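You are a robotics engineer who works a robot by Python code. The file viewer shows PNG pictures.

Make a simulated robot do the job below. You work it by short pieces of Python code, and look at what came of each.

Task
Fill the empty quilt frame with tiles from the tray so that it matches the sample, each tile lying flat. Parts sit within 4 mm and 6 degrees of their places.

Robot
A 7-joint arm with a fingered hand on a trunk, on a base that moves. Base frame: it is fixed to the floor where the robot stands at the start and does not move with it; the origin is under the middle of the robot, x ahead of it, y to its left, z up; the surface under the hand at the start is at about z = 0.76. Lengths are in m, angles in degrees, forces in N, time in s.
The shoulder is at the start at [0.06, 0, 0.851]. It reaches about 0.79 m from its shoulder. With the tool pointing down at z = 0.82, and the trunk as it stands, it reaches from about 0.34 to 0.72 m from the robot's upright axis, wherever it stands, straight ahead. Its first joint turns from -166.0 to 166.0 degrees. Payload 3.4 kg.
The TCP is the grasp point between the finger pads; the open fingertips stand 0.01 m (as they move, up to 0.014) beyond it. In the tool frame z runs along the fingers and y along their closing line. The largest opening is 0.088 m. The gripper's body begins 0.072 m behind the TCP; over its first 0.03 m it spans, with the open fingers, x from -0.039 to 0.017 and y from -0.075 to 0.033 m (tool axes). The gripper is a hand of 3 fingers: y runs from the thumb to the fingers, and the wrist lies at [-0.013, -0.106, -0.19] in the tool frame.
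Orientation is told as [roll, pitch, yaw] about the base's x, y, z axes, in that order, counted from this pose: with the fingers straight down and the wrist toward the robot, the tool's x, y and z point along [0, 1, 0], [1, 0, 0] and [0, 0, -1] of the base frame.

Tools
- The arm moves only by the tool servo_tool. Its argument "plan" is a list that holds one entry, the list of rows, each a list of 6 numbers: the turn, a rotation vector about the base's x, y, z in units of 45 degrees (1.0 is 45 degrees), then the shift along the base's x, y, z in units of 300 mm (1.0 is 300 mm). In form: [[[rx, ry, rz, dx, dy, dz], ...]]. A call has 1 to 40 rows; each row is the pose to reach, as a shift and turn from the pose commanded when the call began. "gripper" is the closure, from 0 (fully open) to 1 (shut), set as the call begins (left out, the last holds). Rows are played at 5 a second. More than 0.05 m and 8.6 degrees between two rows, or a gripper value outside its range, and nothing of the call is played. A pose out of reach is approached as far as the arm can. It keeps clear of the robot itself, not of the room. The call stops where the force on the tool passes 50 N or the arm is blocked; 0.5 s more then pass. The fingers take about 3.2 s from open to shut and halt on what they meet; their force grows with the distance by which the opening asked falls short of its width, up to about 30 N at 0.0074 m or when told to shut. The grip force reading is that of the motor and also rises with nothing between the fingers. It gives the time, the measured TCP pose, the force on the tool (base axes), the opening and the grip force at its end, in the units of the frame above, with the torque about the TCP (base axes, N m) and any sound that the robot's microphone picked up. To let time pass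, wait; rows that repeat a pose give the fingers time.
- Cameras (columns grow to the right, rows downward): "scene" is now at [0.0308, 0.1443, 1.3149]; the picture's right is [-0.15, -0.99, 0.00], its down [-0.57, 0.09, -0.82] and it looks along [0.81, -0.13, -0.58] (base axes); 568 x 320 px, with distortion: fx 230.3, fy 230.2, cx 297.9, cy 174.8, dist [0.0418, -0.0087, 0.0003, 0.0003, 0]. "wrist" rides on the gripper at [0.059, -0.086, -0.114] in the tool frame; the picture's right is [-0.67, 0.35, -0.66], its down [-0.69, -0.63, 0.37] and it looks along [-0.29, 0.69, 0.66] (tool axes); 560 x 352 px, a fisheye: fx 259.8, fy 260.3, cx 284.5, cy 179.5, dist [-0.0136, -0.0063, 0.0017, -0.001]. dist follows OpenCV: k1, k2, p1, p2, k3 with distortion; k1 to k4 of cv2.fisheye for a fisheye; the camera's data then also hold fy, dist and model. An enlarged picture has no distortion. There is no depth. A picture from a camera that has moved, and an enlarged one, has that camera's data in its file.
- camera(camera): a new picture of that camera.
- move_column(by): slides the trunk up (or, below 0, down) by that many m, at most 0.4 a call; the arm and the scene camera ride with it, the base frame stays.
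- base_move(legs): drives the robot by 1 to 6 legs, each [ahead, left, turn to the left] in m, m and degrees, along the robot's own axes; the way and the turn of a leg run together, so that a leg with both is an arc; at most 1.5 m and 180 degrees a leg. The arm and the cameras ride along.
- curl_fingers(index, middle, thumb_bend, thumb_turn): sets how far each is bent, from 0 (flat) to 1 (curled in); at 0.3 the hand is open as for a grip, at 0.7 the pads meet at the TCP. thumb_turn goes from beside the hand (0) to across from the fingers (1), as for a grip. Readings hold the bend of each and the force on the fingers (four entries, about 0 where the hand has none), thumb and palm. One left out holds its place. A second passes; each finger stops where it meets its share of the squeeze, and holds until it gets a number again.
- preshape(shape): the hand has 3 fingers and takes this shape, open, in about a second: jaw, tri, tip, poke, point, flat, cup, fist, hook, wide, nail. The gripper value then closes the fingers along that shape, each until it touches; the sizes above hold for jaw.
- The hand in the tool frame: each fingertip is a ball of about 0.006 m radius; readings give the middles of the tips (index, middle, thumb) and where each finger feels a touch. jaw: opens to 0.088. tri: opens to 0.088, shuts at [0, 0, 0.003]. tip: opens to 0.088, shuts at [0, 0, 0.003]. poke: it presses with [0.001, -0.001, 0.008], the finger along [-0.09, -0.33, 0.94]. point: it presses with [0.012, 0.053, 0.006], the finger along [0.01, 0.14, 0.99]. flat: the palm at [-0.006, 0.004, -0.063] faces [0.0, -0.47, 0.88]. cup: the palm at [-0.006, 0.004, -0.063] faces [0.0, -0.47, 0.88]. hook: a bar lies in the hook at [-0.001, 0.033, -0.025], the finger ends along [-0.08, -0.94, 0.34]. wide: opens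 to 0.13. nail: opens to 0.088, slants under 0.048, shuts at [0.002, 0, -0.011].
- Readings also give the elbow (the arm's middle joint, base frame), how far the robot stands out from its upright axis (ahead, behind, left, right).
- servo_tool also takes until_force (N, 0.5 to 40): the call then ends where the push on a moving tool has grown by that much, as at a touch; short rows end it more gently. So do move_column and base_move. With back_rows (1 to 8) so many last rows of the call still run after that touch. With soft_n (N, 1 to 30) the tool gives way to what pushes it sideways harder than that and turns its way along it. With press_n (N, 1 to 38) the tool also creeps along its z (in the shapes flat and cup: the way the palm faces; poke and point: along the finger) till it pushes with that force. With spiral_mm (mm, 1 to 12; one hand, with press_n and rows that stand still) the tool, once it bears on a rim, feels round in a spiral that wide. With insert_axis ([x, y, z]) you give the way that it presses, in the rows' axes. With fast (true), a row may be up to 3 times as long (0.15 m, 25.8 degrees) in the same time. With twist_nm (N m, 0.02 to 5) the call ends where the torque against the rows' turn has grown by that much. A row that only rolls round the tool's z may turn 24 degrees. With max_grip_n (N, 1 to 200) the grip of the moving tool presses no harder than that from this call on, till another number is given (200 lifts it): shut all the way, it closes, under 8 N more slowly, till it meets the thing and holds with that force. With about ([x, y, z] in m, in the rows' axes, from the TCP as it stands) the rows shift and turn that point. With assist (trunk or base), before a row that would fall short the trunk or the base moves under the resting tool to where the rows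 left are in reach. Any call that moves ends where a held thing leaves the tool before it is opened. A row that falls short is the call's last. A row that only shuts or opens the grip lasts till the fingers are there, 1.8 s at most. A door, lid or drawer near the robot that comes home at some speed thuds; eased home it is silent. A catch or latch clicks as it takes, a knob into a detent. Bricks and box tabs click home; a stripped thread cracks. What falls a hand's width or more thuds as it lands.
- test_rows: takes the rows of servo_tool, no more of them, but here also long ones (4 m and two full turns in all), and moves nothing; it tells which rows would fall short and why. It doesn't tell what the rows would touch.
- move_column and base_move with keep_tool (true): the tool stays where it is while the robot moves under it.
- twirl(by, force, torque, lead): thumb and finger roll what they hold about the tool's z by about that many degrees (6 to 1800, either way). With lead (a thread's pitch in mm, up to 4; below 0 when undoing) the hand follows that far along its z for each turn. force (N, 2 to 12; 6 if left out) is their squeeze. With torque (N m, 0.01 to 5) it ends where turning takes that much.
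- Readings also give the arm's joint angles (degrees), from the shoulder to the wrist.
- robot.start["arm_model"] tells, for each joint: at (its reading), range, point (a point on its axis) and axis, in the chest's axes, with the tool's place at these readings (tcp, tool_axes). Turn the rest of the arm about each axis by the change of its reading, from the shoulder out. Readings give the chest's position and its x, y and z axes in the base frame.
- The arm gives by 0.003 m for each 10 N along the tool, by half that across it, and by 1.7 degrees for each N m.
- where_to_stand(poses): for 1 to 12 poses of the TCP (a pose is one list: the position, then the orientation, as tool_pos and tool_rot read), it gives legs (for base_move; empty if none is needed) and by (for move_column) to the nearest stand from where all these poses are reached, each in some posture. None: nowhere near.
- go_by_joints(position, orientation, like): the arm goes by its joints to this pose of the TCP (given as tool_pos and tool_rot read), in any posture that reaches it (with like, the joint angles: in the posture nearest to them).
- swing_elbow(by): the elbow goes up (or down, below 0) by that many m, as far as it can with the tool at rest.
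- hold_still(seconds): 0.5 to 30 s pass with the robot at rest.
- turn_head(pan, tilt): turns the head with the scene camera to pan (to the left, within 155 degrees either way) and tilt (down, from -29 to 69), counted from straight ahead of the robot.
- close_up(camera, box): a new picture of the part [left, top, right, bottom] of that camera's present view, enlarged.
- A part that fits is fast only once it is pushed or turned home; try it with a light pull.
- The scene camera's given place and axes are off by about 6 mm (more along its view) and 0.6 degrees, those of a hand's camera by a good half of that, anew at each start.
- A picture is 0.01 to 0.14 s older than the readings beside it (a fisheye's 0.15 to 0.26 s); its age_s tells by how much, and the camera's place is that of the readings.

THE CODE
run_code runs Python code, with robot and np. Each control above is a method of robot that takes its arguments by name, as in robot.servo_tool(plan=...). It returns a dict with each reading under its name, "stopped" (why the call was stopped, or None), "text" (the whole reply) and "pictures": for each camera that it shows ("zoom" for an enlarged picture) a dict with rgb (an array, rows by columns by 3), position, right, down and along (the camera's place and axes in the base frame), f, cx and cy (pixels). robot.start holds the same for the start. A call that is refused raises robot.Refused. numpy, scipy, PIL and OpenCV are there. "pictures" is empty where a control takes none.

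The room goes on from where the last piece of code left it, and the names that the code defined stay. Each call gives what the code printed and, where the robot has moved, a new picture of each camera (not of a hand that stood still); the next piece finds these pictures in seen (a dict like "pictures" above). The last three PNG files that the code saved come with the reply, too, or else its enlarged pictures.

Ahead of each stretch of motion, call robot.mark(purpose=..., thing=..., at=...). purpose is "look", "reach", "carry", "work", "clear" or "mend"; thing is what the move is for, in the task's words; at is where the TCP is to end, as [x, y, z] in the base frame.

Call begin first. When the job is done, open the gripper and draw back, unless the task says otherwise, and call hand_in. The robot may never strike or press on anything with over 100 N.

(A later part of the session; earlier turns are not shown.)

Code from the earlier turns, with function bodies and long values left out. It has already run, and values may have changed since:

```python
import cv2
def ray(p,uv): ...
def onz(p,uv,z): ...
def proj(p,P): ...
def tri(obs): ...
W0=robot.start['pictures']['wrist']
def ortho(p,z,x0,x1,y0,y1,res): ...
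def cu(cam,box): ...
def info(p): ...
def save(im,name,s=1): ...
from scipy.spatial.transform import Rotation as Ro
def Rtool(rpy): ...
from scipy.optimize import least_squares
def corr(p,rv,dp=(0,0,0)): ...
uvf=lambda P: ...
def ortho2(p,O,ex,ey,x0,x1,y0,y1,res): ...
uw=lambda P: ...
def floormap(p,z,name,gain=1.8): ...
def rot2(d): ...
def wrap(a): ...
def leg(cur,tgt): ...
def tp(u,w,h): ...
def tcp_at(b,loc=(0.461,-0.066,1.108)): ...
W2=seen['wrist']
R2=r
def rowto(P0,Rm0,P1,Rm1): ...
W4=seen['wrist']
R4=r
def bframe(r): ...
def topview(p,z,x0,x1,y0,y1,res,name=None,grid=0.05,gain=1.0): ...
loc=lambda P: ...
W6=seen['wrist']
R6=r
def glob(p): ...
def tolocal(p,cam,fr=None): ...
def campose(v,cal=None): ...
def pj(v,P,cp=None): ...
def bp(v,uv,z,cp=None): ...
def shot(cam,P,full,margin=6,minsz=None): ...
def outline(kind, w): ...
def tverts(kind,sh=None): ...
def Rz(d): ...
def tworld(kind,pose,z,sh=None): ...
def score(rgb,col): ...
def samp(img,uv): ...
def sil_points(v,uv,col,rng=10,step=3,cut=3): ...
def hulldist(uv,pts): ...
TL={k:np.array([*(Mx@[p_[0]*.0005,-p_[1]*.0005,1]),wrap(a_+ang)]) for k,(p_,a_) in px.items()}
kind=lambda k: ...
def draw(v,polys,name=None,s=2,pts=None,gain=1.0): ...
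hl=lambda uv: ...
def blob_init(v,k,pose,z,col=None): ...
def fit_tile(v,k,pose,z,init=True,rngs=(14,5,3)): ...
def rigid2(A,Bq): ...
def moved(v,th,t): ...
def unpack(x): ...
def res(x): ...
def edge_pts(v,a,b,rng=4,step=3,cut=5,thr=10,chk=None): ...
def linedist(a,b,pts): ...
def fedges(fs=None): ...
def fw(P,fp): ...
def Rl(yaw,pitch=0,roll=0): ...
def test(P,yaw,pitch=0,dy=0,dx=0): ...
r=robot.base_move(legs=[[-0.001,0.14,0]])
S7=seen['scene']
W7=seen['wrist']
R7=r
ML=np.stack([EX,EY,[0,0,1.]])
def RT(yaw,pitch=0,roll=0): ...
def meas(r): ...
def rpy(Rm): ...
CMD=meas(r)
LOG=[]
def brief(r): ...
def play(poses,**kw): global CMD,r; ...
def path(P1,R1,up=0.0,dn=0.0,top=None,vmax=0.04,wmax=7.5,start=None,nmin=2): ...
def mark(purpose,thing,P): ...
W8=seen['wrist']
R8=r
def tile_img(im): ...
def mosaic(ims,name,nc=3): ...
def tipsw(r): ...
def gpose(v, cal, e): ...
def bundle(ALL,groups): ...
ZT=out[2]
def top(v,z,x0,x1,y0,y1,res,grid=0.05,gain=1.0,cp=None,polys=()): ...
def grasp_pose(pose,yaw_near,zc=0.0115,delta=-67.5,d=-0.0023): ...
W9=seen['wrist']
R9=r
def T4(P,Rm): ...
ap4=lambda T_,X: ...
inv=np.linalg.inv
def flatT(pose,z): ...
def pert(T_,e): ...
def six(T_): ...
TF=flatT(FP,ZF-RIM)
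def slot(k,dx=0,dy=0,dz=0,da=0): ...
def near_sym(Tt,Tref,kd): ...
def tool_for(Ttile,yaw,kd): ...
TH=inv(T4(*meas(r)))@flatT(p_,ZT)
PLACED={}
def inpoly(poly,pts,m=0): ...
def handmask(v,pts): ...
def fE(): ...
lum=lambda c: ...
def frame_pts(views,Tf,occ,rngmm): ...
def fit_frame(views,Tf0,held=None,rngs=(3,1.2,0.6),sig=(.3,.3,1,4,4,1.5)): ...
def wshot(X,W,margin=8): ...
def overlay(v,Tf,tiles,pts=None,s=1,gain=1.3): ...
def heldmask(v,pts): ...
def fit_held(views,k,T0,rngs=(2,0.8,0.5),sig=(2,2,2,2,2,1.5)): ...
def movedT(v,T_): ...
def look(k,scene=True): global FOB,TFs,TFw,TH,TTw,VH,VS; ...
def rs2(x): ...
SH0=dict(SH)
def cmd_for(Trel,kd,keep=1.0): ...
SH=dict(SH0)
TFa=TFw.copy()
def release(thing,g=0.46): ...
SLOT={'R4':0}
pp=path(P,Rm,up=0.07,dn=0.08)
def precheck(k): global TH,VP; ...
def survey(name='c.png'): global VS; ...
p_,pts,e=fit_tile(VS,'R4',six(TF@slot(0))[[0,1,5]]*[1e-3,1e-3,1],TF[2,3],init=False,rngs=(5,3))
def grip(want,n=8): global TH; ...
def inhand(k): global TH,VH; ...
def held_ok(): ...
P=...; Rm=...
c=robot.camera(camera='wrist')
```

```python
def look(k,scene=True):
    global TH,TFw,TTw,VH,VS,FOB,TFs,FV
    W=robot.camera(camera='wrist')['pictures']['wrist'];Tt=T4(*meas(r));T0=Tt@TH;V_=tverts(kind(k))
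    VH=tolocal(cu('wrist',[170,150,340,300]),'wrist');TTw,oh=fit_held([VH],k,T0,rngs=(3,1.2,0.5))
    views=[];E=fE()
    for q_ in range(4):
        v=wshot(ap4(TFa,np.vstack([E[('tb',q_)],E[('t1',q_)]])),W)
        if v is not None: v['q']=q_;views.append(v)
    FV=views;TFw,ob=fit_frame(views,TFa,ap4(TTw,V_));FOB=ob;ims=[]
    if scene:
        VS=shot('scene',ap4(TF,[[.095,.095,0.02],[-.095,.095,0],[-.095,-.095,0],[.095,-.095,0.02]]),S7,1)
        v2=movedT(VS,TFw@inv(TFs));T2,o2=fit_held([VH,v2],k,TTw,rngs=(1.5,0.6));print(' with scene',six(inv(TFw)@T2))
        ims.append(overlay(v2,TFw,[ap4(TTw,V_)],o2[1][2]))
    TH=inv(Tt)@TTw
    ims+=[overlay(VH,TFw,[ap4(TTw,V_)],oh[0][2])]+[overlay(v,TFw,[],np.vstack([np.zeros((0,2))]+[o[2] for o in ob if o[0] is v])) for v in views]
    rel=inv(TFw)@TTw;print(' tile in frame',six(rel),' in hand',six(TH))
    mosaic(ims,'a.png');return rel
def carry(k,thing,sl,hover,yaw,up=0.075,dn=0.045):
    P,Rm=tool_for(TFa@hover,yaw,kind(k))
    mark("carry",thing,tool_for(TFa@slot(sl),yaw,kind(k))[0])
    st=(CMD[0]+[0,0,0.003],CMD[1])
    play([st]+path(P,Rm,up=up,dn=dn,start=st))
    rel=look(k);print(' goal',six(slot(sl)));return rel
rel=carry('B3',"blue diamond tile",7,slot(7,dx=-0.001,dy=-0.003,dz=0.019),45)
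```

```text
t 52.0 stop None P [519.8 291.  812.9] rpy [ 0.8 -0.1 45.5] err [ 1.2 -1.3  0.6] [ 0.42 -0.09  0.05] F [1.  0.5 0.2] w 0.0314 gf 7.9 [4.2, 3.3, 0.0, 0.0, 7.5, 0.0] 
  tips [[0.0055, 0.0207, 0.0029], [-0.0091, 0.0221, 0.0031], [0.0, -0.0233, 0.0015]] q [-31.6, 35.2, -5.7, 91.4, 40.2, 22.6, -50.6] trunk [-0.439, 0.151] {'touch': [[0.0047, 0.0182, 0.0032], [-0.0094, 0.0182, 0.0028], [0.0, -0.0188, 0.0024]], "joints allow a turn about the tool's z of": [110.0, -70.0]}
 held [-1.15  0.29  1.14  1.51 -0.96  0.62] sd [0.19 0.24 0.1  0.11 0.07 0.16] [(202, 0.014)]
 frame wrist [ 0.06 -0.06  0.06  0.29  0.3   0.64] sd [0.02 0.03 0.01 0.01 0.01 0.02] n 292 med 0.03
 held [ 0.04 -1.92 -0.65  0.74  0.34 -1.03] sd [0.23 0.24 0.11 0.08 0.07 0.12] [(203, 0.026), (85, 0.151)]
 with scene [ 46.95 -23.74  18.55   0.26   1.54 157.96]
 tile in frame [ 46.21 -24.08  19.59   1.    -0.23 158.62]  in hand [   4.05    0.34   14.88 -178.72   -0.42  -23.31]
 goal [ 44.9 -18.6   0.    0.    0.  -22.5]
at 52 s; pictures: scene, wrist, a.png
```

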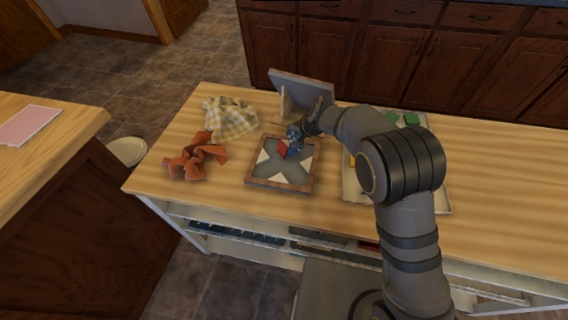

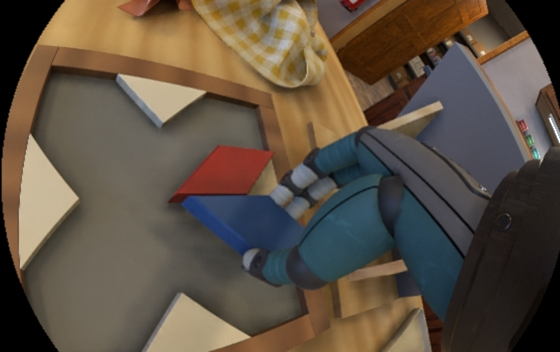

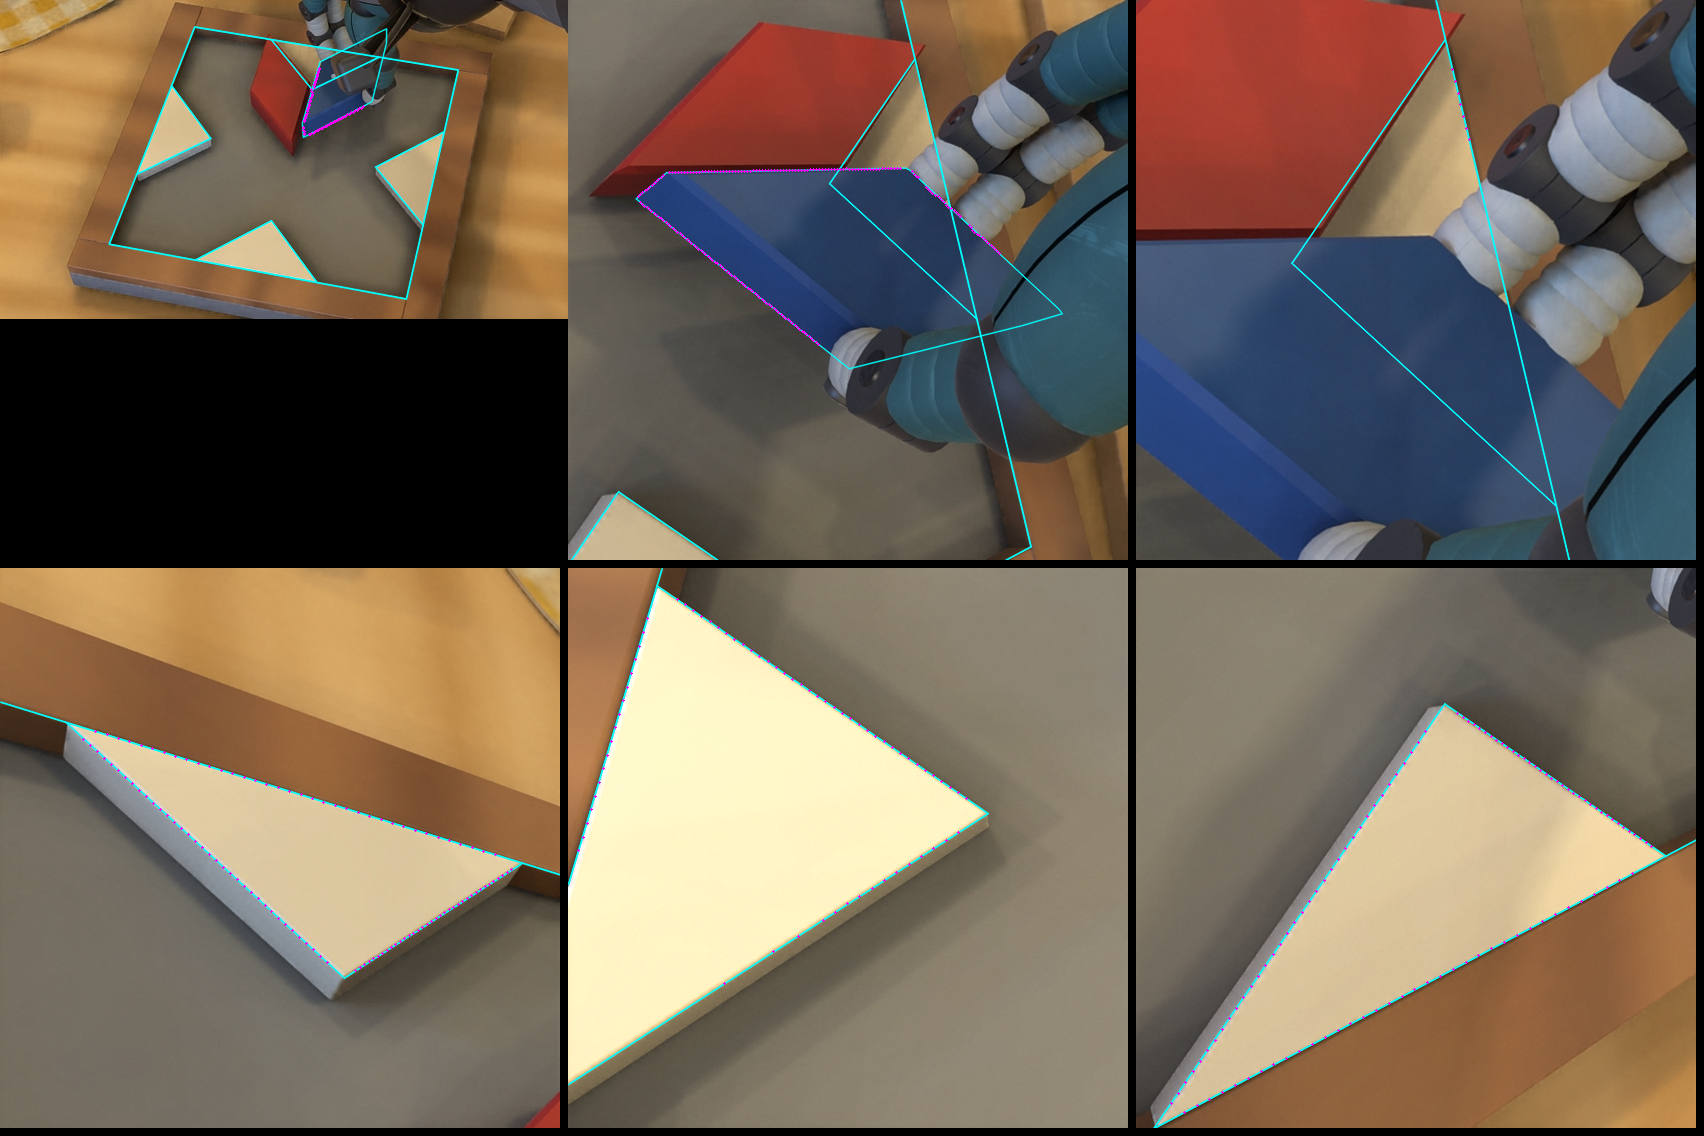

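```python
def lower(k,sl,way,keep=0.7,f=4):
    tg=[cmd_for(slot(sl,*(np.array(w_[:3])*1e-3),*w_[3:]),kind(k),keep) for w_ in way]
    play(tg,until_force=f);rel=look(k);print(' goal',six(slot(sl)));return rel
rel=lower('B3',7,[(-0.8,-2.6,14,.3),(-0.8,-2.2,8,.3),(-0.7,-1.5,3,.3),(-0.3,-0.1,1.6,.3)])
```

```text
t 53.2 stop None P [518.1 296.5 795.3] rpy [ 1.3 -1.  44.8] err [ 1.  -0.6  0.8] [0.32 0.11 0.12] F [-0.3 -0.  -0.8] w 0.0315 gf 7.4 [4.5, 2.5, 0.1, 0.1, 7.0, 0.0] 
  tips [[0.0055, 0.0207, 0.0029], [-0.0091, 0.0221, 0.0031], [0.0015, -0.0226, 0.0013]] q [-29.0, 36.9, -1.9, 92.5, 43.1, 18.6, -53.9] trunk [-0.439, 0.151] {'touch': [[0.0044, 0.0178, 0.003], [-0.0093, 0.0169, 0.0028], [0.0011, -0.0181, 0.0023]], "joints allow a turn about the tool's z of": [120.0, -80.0]}
 held [ 0.15  0.11 -1.26 -1.28 -1.14 -0.05] sd [0.18 0.23 0.1  0.11 0.07 0.15] [(200, 0.014)]
 frame wrist [-0.08 -0.08  0.02 -0.94  1.19 -0.92] sd [0.02 0.03 0.01 0.01 0.01 0.02] n 262 med 0.031
 held [-0.2  -0.17 -0.08  0.16  0.07 -0.23] sd [0.2  0.19 0.1  0.09 0.07 0.12] [(201, 0.022), (87, 0.39)]
 with scene [ 44.8  -20.31   3.23  -0.12  -0.33 156.64]
 tile in frame [ 44.64 -20.38   3.46  -0.24  -0.57 156.72]  in hand [   4.14   -1.38   14.9  -178.83   -0.29  -22.05]
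 goal [ 44.9 -18.6   0.    0.    0.  -22.5]
at 53 s; pictures: scene, wrist, a.png
```

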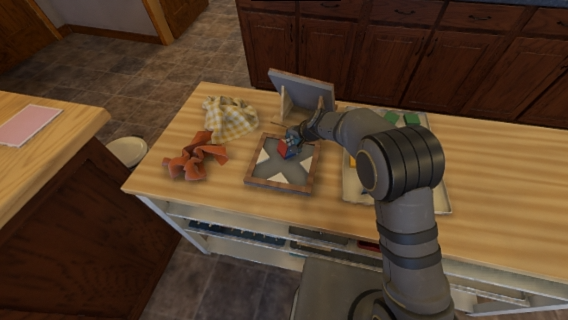

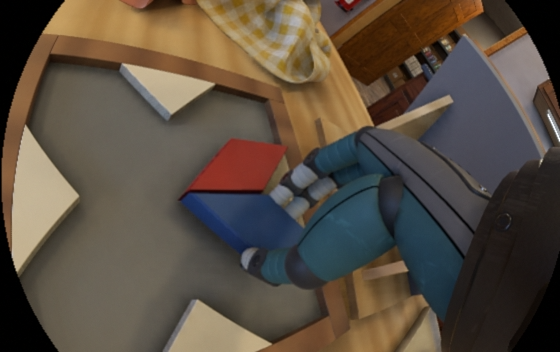

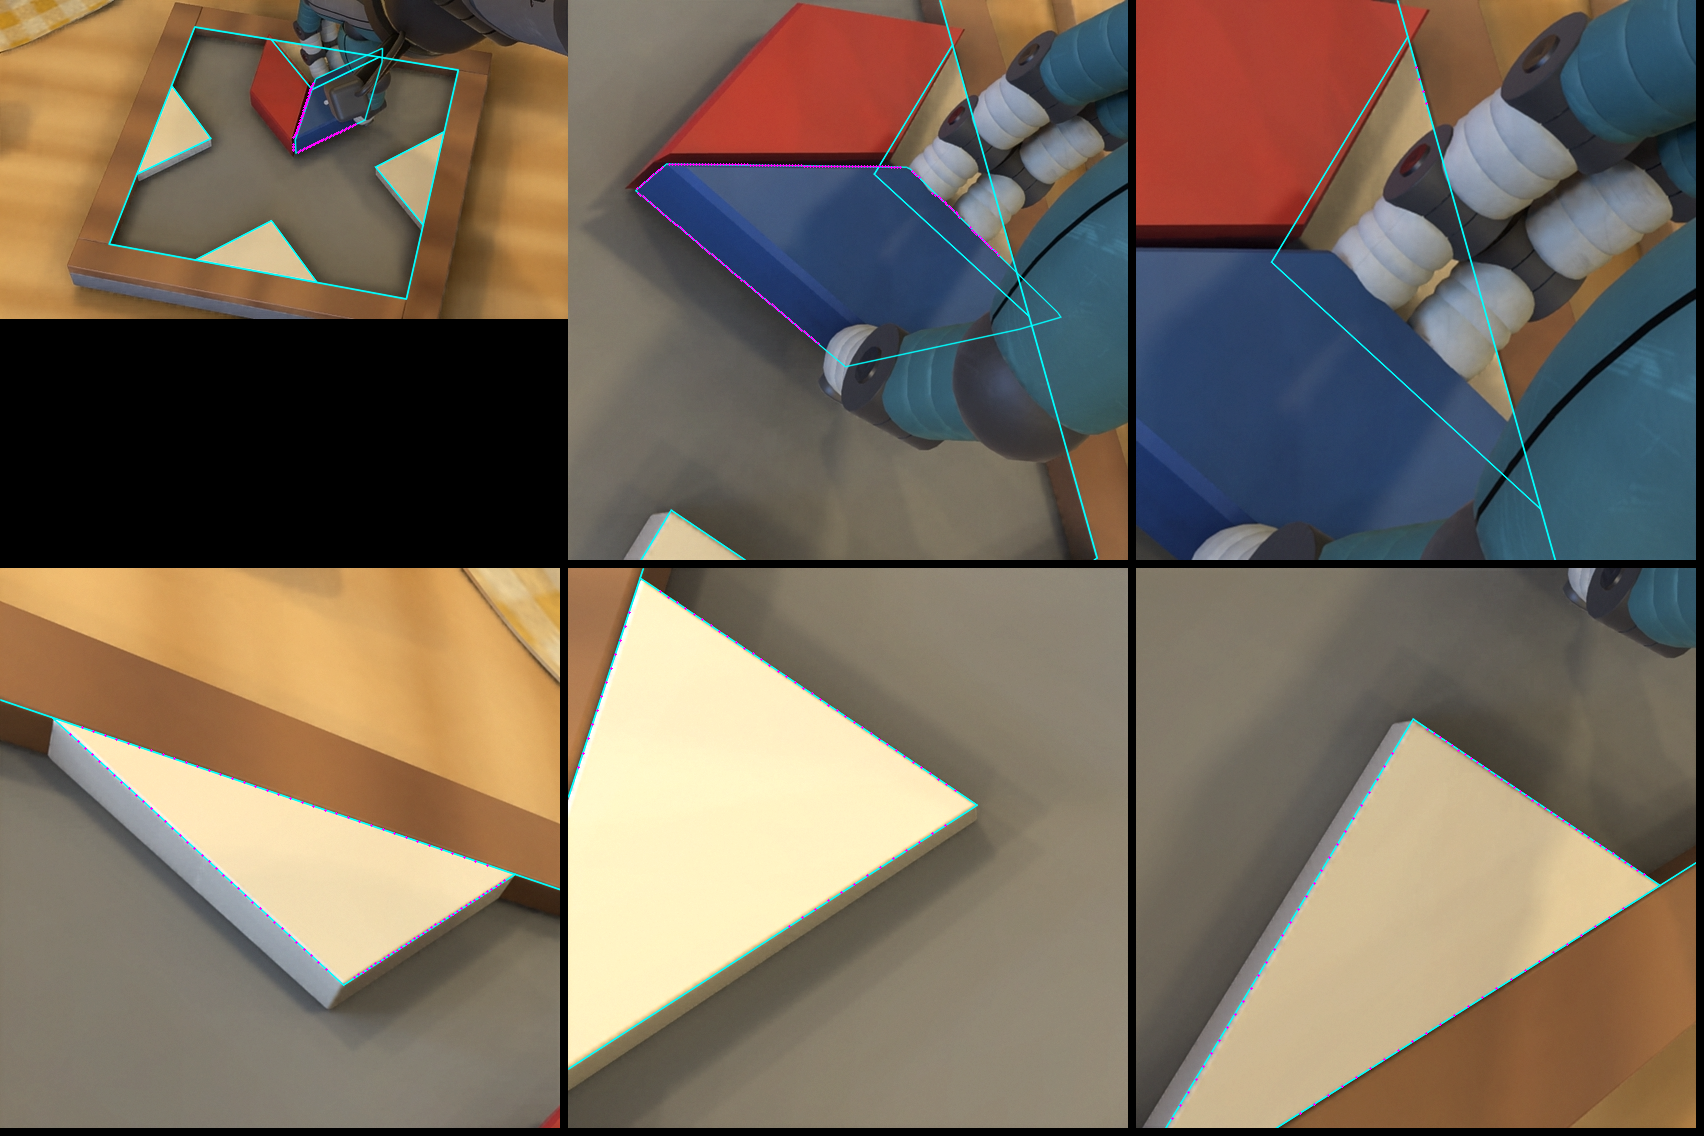

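```python
rel=lower('B3',7,[(0,0.2,1.2,0)],keep=1.0)
```

```text
t 53.8 stop None P [519.7 296.9 793.5] rpy [ 0.9 -0.9 45.2] err [ 2.4 -2.3  1.2] [ 0.21  0.09 -0.4 ] F [ 0.6 -1.3  2.2] w 0.0315 gf 7.9 [3.9, 4.0, 0.0, 0.1, 8.6, 0.0] 
  tips [[0.0055, 0.0207, 0.0029], [-0.0091, 0.0221, 0.0031], [0.0001, -0.0234, 0.002]] q [-29.8, 37.3, -2.4, 92.1, 42.5, 18.7, -53.5] trunk [-0.439, 0.151] {'touch': [[0.0049, 0.0166, 0.0037], [-0.0106, 0.0182, 0.0066], [0.0018, -0.0187, 0.0036]], "joints allow a turn about the tool's z of": [120.0, -80.0]}
 held [ 0.01 -0.31 -0.06 -1.4   2.81 -0.92] sd [0.19 0.25 0.11 0.12 0.07 0.16] [(202, 0.026)]
 frame wrist [-0.39 -0.1   0.51 -1.15  2.29 -2.37] sd [0.02 0.04 0.01 0.01 0.01 0.03] n 258 med 0.022
 held [-0.42 -4.45 -1.59  1.66  0.84 -2.32] sd [0.26 0.3  0.14 0.09 0.08 0.14] [(199, 0.036), (91, 0.159)]
 with scene [ 46.61 -17.93  -0.27  -1.8    4.14 154.89]
 tile in frame [ 44.94 -18.76   2.05  -0.4   -0.09 156.56]  in hand [   7.1    -0.39   15.88 -178.96   -0.58  -21.99]
 goal [ 44.9 -18.6   0.    0.    0.  -22.5]
at 54 s; pictures: scene, wrist, a.png
```

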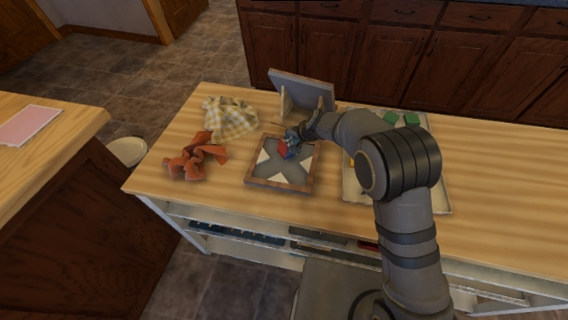

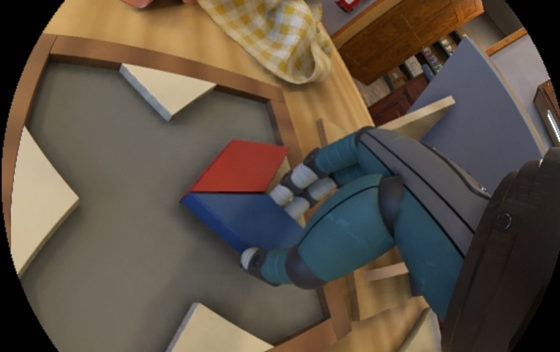

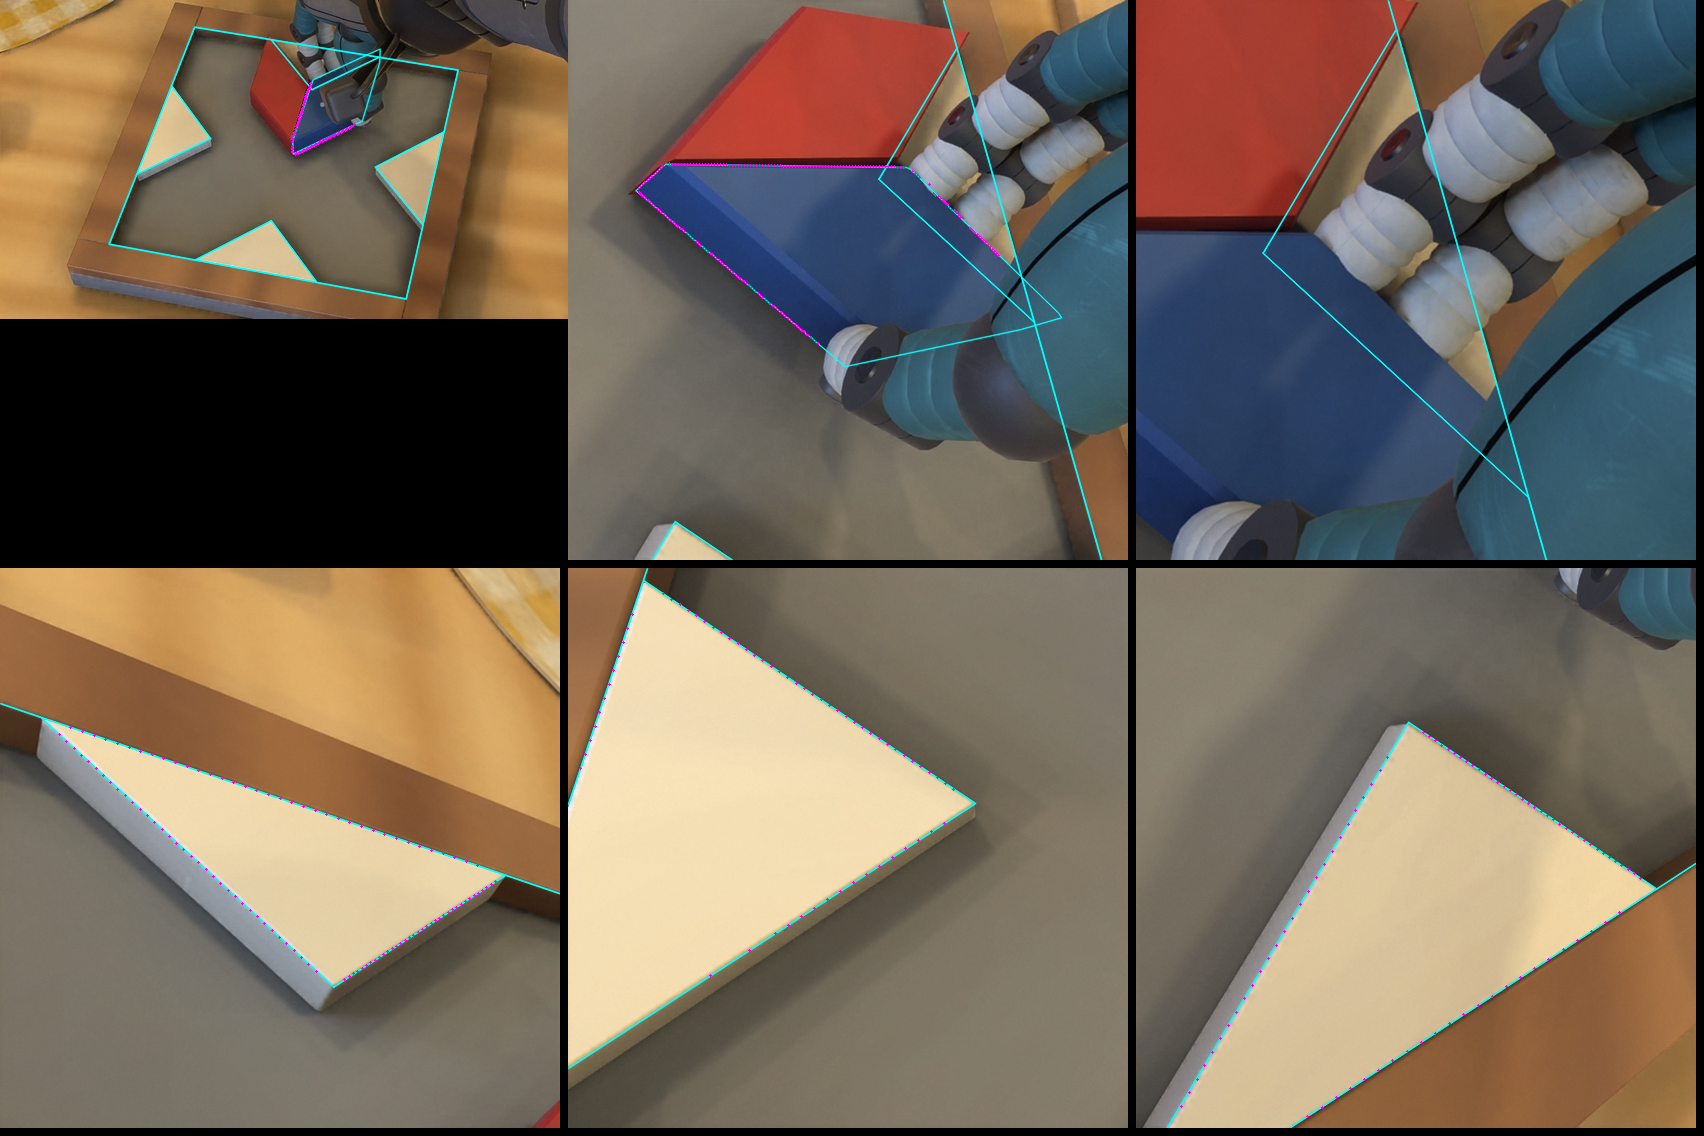

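```python
Ms=[]
for rr,ww in ((robot.start,W0),(R2,W2),(R4,W4),(R6,W6),(R7,W7),(R8,W8),(R9,W9)):
    C=np.stack([ww['right'],ww['down'],ww['along']],1);M_=inv(T4(rr['tool_pos'],Rtool(rr['tool_rot'])))@T4(ww['position'],C);Ms.append(M_);print(six(M_))
MOUNT=T4(np.mean([m[:3,3] for m in Ms],0),Ro.from_matrix([m[:3,:3] for m in Ms]).mean().as_matrix())
_tolocal=tolocal
def tolocal(p,cam,fr=None):
    v=_tolocal(p,cam,fr)
    if cam=='wrist':
        T_=T4(*CMD)@MOUNT;v['C']=T_[:3,:3];v['p']=T_[:3,3]
    return v
_meas=meas
def meas(r): return CMD[0].copy(),CMD[1].copy()
def brief(r):
    P,Rm=_meas(r)
    print('t',r['time'],'stop',r['stopped'],'P',(P*1e3).round(1),'rpy',rpy(Rm).round(2),'err',((P-CMD[0])*1e3).round(1),(rpy(Rm)-rpy(CMD[1])).round(2),'F',(ML@r['ft_force']).round(1),'w',r['gripper_width'],'gf',r['grasp_force'],r['finger forces'],'\n  tips',r['fingertips'],'q',r['joint angles'],'trunk',r['trunk travel left (down, up)'],{k:v for k,v in r.items() if k not in robot.start})
def play(poses,**kw):
    global CMD,r
    rows=[rowto(ML.T@CMD[0],ML.T@CMD[1],ML.T@P,ML.T@Rm) for P,Rm in poses]
    r=robot.servo_tool(plan=[rows],**kw);CMD=(np.array(poses[-1][0]),poses[-1][1]);LOG.append((CMD,{k:v for k,v in r.items() if k!='pictures'}));brief(r)
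    if r['stopped']: CMD=_meas(r)
    return r
def clearance(k,P,Rm,half):
    out=[]
    for t in ([0.0055,half-0.001],[-0.009,half-0.001],[0.0005,-half-0.0005],[0.0005,-half-0.004]):
        X=(P+Rm@[t[0],t[1],0.003])[:2]*1e3
        ds={j:-cv2.pointPolygonTest((tworld(kind(j),TL[j],0)[4:8,:2]*1e3).astype(np.float32),(float(X[0]),float(X[1])),True)-6 for j in TL if j not in PLACED}
        out.append([(j,round(d,1)) for j,d in sorted(ds.items(),key=lambda a:a[1])[:2]])
    print(out)
release("blue diamond tile");PLACED['B3']=slot(7);SLOT['B3']=7
P,Rm=grasp_pose(TL['R1'],-24,zc=0.0115,d=-0.004);clearance('R1',P,Rm,0.030)
mark("reach","red diamond tile",P)
play(path(P,Rm,up=0.07,dn=0.08))
precheck('R1');survey()
```

```text
[  58.6   -84.9  -113.75   28.85   40.95  152.42]
[  58.87  -87.38 -113.2    28.99   41.03  152.59]
[  59.54  -86.47 -115.1    29.1    41.06  152.65]
[  58.96  -85.77 -113.75   28.86   40.88  152.4 ]
[  59.28  -86.98 -113.11   29.1    40.84  152.6 ]
[  58.57  -85.66 -114.05   28.92   41.13  152.45]
[  59.29  -86.45 -112.85   29.     40.97  152.48]
t 55.1 stop None P [519.2 299.1 792.9] rpy [ 0.8 -0.9 45.3] err [ 1.9 -0.1  0.6] [ 0.11  0.09 -0.3 ] F [-0.5 -0.1  2.1] w 0.0501 gf 0.1 [0.0, 2.2, 0.0, 0.0, 0.0, 0.0] 
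  tips [[0.0046, 0.0319, 0.003], [-0.009, 0.0318, 0.0036], [0.0005, -0.0314, 0.0029]] q [-29.8, 37.3, -2.3, 92.1, 42.5, 18.5, -53.6] trunk [-0.439, 0.151] {'mean force': [0.88, 0.43, 1.96], 'touch': [None, [-0.0112, 0.0322, 0.0097], None], "joints allow a turn about the tool's z of": [120.0, -80.0]}
[[('R1', 5.5), ('R2', 56.0)], [('R1', 5.5), ('R2', 53.5)], [('R1', 6.0), ('R2', 6.7)], [('R2', 6.7), ('R1', 9.5)]]
t 58.4 stop None P [655.8   4.7 779.1] rpy [  0.1   0.1 -23.5] err [ 1.4 -2.7 -0.4] [0.1  0.1  0.29] F [ 0.4 -0.5  0. ] w 0.0486 gf 0.1 [0.0, 0.0, 0.0, 0.0, 0.0, 0.0] 
  tips [[0.0052, 0.0298, 0.0029], [-0.0095, 0.0306, 0.004], [0.0005, -0.0314, 0.0029]] q [-32.1, 58.4, -45.8, 74.6, 35.8, 27.8, 10.5] trunk [-0.439, 0.151] {"joints allow a turn about the tool's z of": [50.0, -80.0]}
 seen [-1.13  1.41 -0.12  0.46] med 0.1 194 in hand [  4.83  -2.1   14.04 180.     0.   -22.38]
at 58 s; pictures: scene, wrist, b.png, c.png
```

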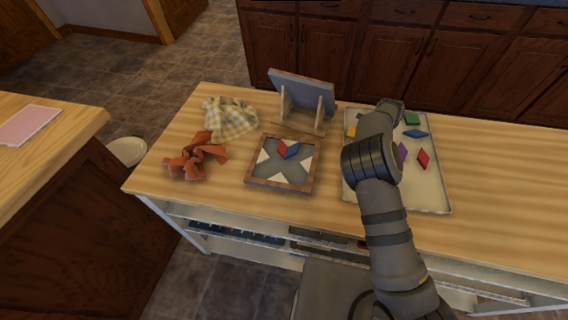

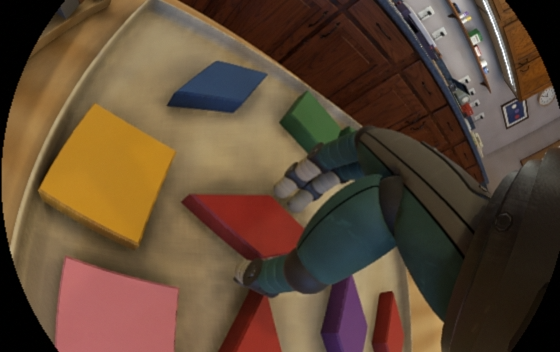

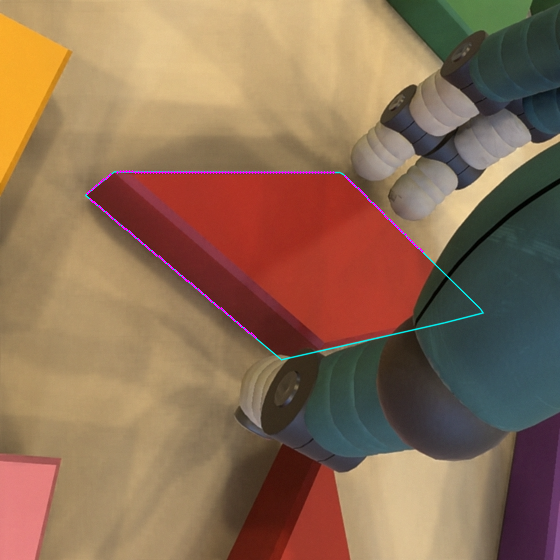

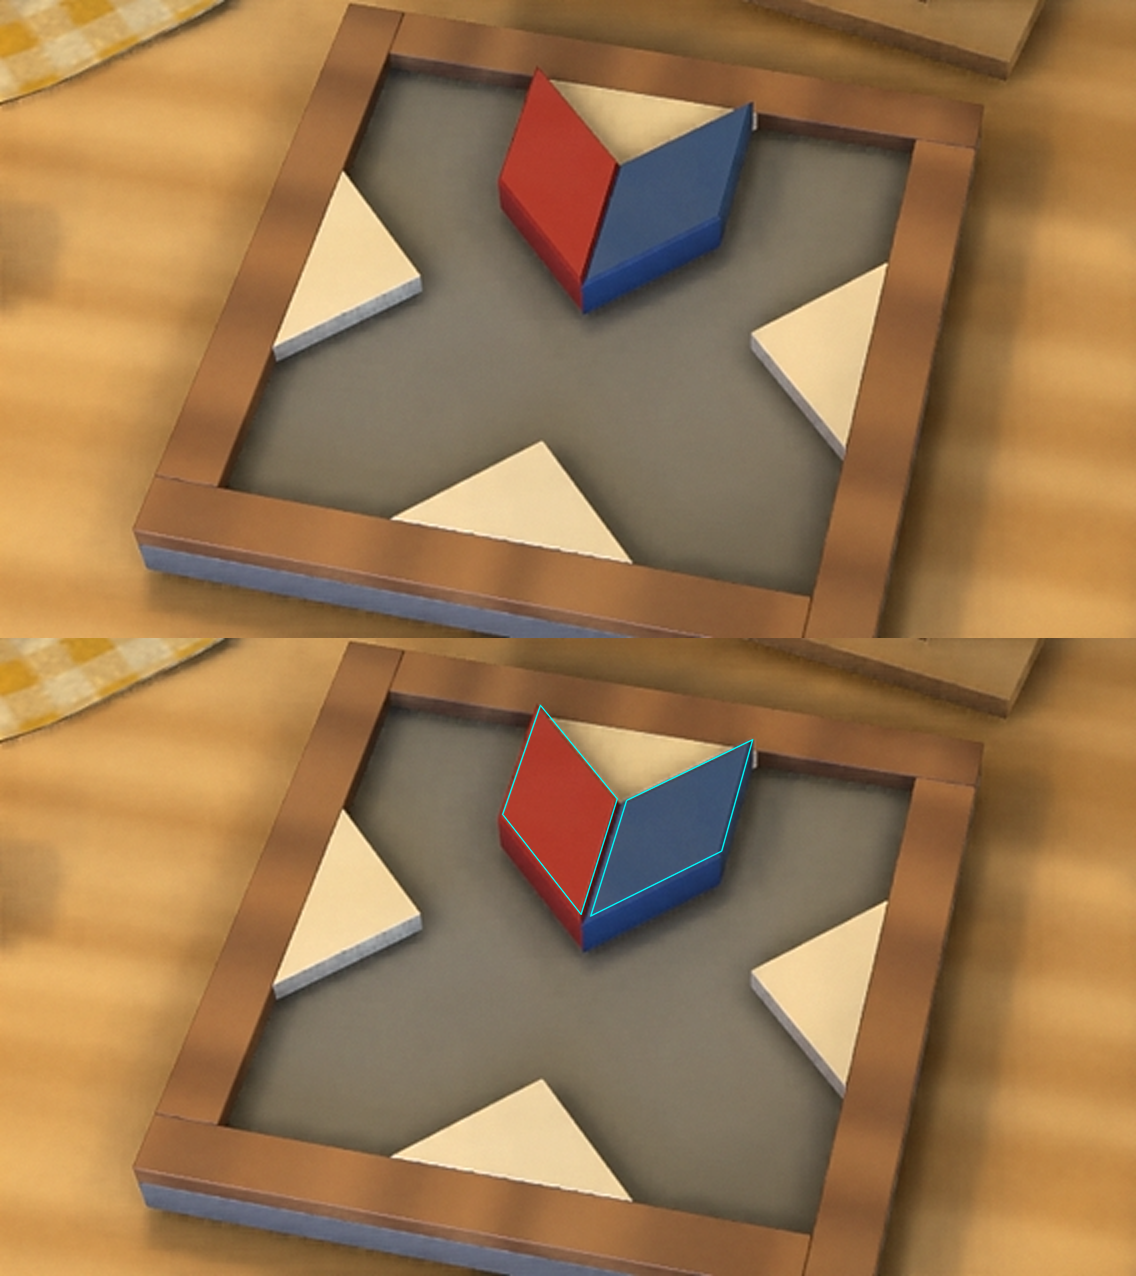

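```python
def top_pts(v,uv,rng,step=2):
    cen=uv.mean(0);out=[];ts=np.arange(-rng-4,rng+3.01,0.25)
    for a,b in zip(uv,np.roll(uv,-1,0)):
        L=np.linalg.norm(b-a);t=(b-a)/L;n=np.array([t[1],-t[0]]);n*=np.sign(n@(a-cen))
        base=a+np.arange(L*0.17,L*0.83,step)[:,None]*t
        pr=samp(v['rgb'],base[:,None,None,:]+ts[None,:,None,None]*n+np.arange(-2,2.1)[None,None,:,None]*t).mean(2);o=[]
        for b0,p_ in zip(base,pr):
            d=np.linalg.norm(p_-p_[:10].mean(0),axis=1);i=np.argmax(d>12)
            if i<12 or i>len(ts)-7: continue
            half=d[i:i+6].max()/2;j=np.argmax(d>max(half,8))-1
            o.append(b0+(ts[j]+0.25*np.clip((half-d[j])/(d[j+1]-d[j]),0,1))*n)
        out.append(np.array(o).reshape(-1,2))
    return out
def fit_top(v,k,Tf,T0,rngs=(5,2.5)):
    x=np.zeros(3);V_=tverts(kind(k))[12:];cp=campose(v);Tx=lambda x:pert(T0,[0,0,x[2],x[0],x[1],0])
    for rng in rngs:
        ob=top_pts(v,pj(v,ap4(Tf@Tx(x),V_),cp),rng)
        def rs(x):
            uv=pj(v,ap4(Tf@Tx(x),V_),cp);return np.r_[np.concatenate([linedist(uv[i],uv[(i+1)%4],ob[i]) for i in range(4)]),x/5]
        s=least_squares(rs,x,loss='soft_l1',f_scale=0.8);x=s.x
    return Tx(x),ob,np.median(abs(s.fun))
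def survey(name='c.png'):
    global VS,TFs,TF
    VS=shot('scene',ap4(TF,[[.095,.095,0.02],[-.095,.095,0],[-.095,-.095,0],[.095,-.095,0.02]]),S7,1)
    E=fE();es=[('tb',q_) for q_ in range(4)]+[('out',0),('out',1),('mid',2)];x=np.zeros(3);Tx=lambda x:pert(TF,[0,0,x[2],x[0],x[1],0])
    for rng in (4,2):
        ob={e:edge_pts(VS,*pj(VS,ap4(Tx(x),E[e])),rng=rng,cut=10) for e in es}
        s=least_squares(lambda x:np.concatenate([linedist(*pj(VS,ap4(Tx(x),E[e])),ob[e]) for e in es]),x,loss='cauchy',f_scale=rng/4);x=s.x
    TFs=Tx(x);print(' frame shift',x.round(2),np.median(abs(s.fun)).round(2));L=[];PP=[]
    for k in PLACED:
        T_,ob,e=fit_top(VS,k,TFs,PLACED[k]);PLACED[k]=T_;d=six(T_)-six(slot(SLOT[k]));L.append(pj(VS,ap4(TFs@T_,tverts(kind(k))[12:])));PP+=ob
        print(' ',k,SLOT[k],'off',d[:2].round(2),round(wrap(d[5]),2),[len(o) for o in ob],e.round(2))
    save(np.vstack([draw(VS,[],None,2,gain=1.4),draw(VS,L,None,2,gain=1.4)]),name)
survey()
def close(): play([CMD],gripper=1.0,max_grip_n=8)
close();TH[1,3]=-0.001;inhand('R1')
if held_ok(): rel=carry('R1',"red diamond tile",6,slot(6,dx=-0.001,dy=-0.001,dz=0.020),0)
```

```text
frame shift [ 0.03  0.11 -0.03] 0.12
  R4 0 off [-0.76  0.28] 0.41 [20, 22, 20, 21] 0.08
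  B3 7 off [-1.29  1.04] -0.39 [24, 21, 25, 20] 0.1
t 59.8 stop None P [655.8   4.7 779.3] rpy [  0.2   0.1 -23.5] err [ 1.5 -2.7 -0.2] [0.2  0.1  0.29] F [0.2 0.2 0.2] w 0.0315 gf 8.0 [4.0, 3.0, 0.0, 0.0, 6.8, 0.0] 
  tips [[0.0051, 0.0202, 0.0032], [-0.0094, 0.0212, 0.0028], [-0.0004, -0.0246, 0.0021]] q [-32.1, 58.3, -45.8, 74.6, 35.8, 27.7, 10.5] trunk [-0.439, 0.151] {'mean force': [0.12, 0.07, 0.06], 'touch': [[0.0047, 0.0171, 0.0026], [-0.0092, 0.0157, 0.0032], [0.0, -0.0196, 0.0026]], "joints allow a turn about the tool's z of": [50.0, -80.0]}
 held [-0.28  0.98 -0.83 -1.35  0.11  0.01] sd [0.25 0.19 0.11 0.09 0.09 0.14] [(193, 0.012)]
 in hand [   4.39   -2.28   14.03 -179.03   -0.32  -21.54]
t 62.9 stop None P [490.  268.2 810.9] rpy [ 0.7 -0.5  0.8] err [-0.4  0.6 -0.9] [-0.03  0.24 -0.28] F [-0.8 -0.5 -0.2] w 0.0293 gf 7.8 [4.0, 3.3, 0.0, 0.1, 7.2, 0.0] 
  tips [[0.0051, 0.0202, 0.0032], [-0.01, 0.0201, 0.0044], [-0.0002, -0.0238, 0.0022]] q [-80.9, 41.9, -54.9, 102.8, 27.0, 20.7, 20.0] trunk [-0.439, 0.151] {'touch': [[0.0058, 0.0158, 0.0027], [-0.0102, 0.0161, 0.0044], [0.0, -0.0198, 0.0023]], "joints allow a turn about the tool's z of": [100.0, -150.0]}
 held [ 0.56 -1.39 -0.95 -0.04  0.11 -0.37] sd [0.22 0.21 0.1  0.11 0.06 0.13] [(210, 0.018)]
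 frame wrist [-0.01 -0.31  0.3  -1.86  1.68 -1.04] sd [0.02 0.02 0.01 0.01 0.01 0.02] n 304 med 0.013
 held [-0.18 -0.05 -0.09  0.05 -0.05 -0.06] sd [0.27 0.25 0.13 0.13 0.07 0.16] [(209, 0.018), (3, 0.213)]
 with scene [ 19.32 -47.63  20.51  -1.2    0.07 111.16]
 tile in frame [ 19.28 -47.58  20.57  -1.22  -0.12 111.24]  in hand [  4.5   -2.32  14.4  179.46  -0.33 -20.59]
 goal [ 18.6 -44.9   0.    0.    0.  -67.5]
at 63 s; pictures: scene, wrist, c.png, b.png, a.png
```

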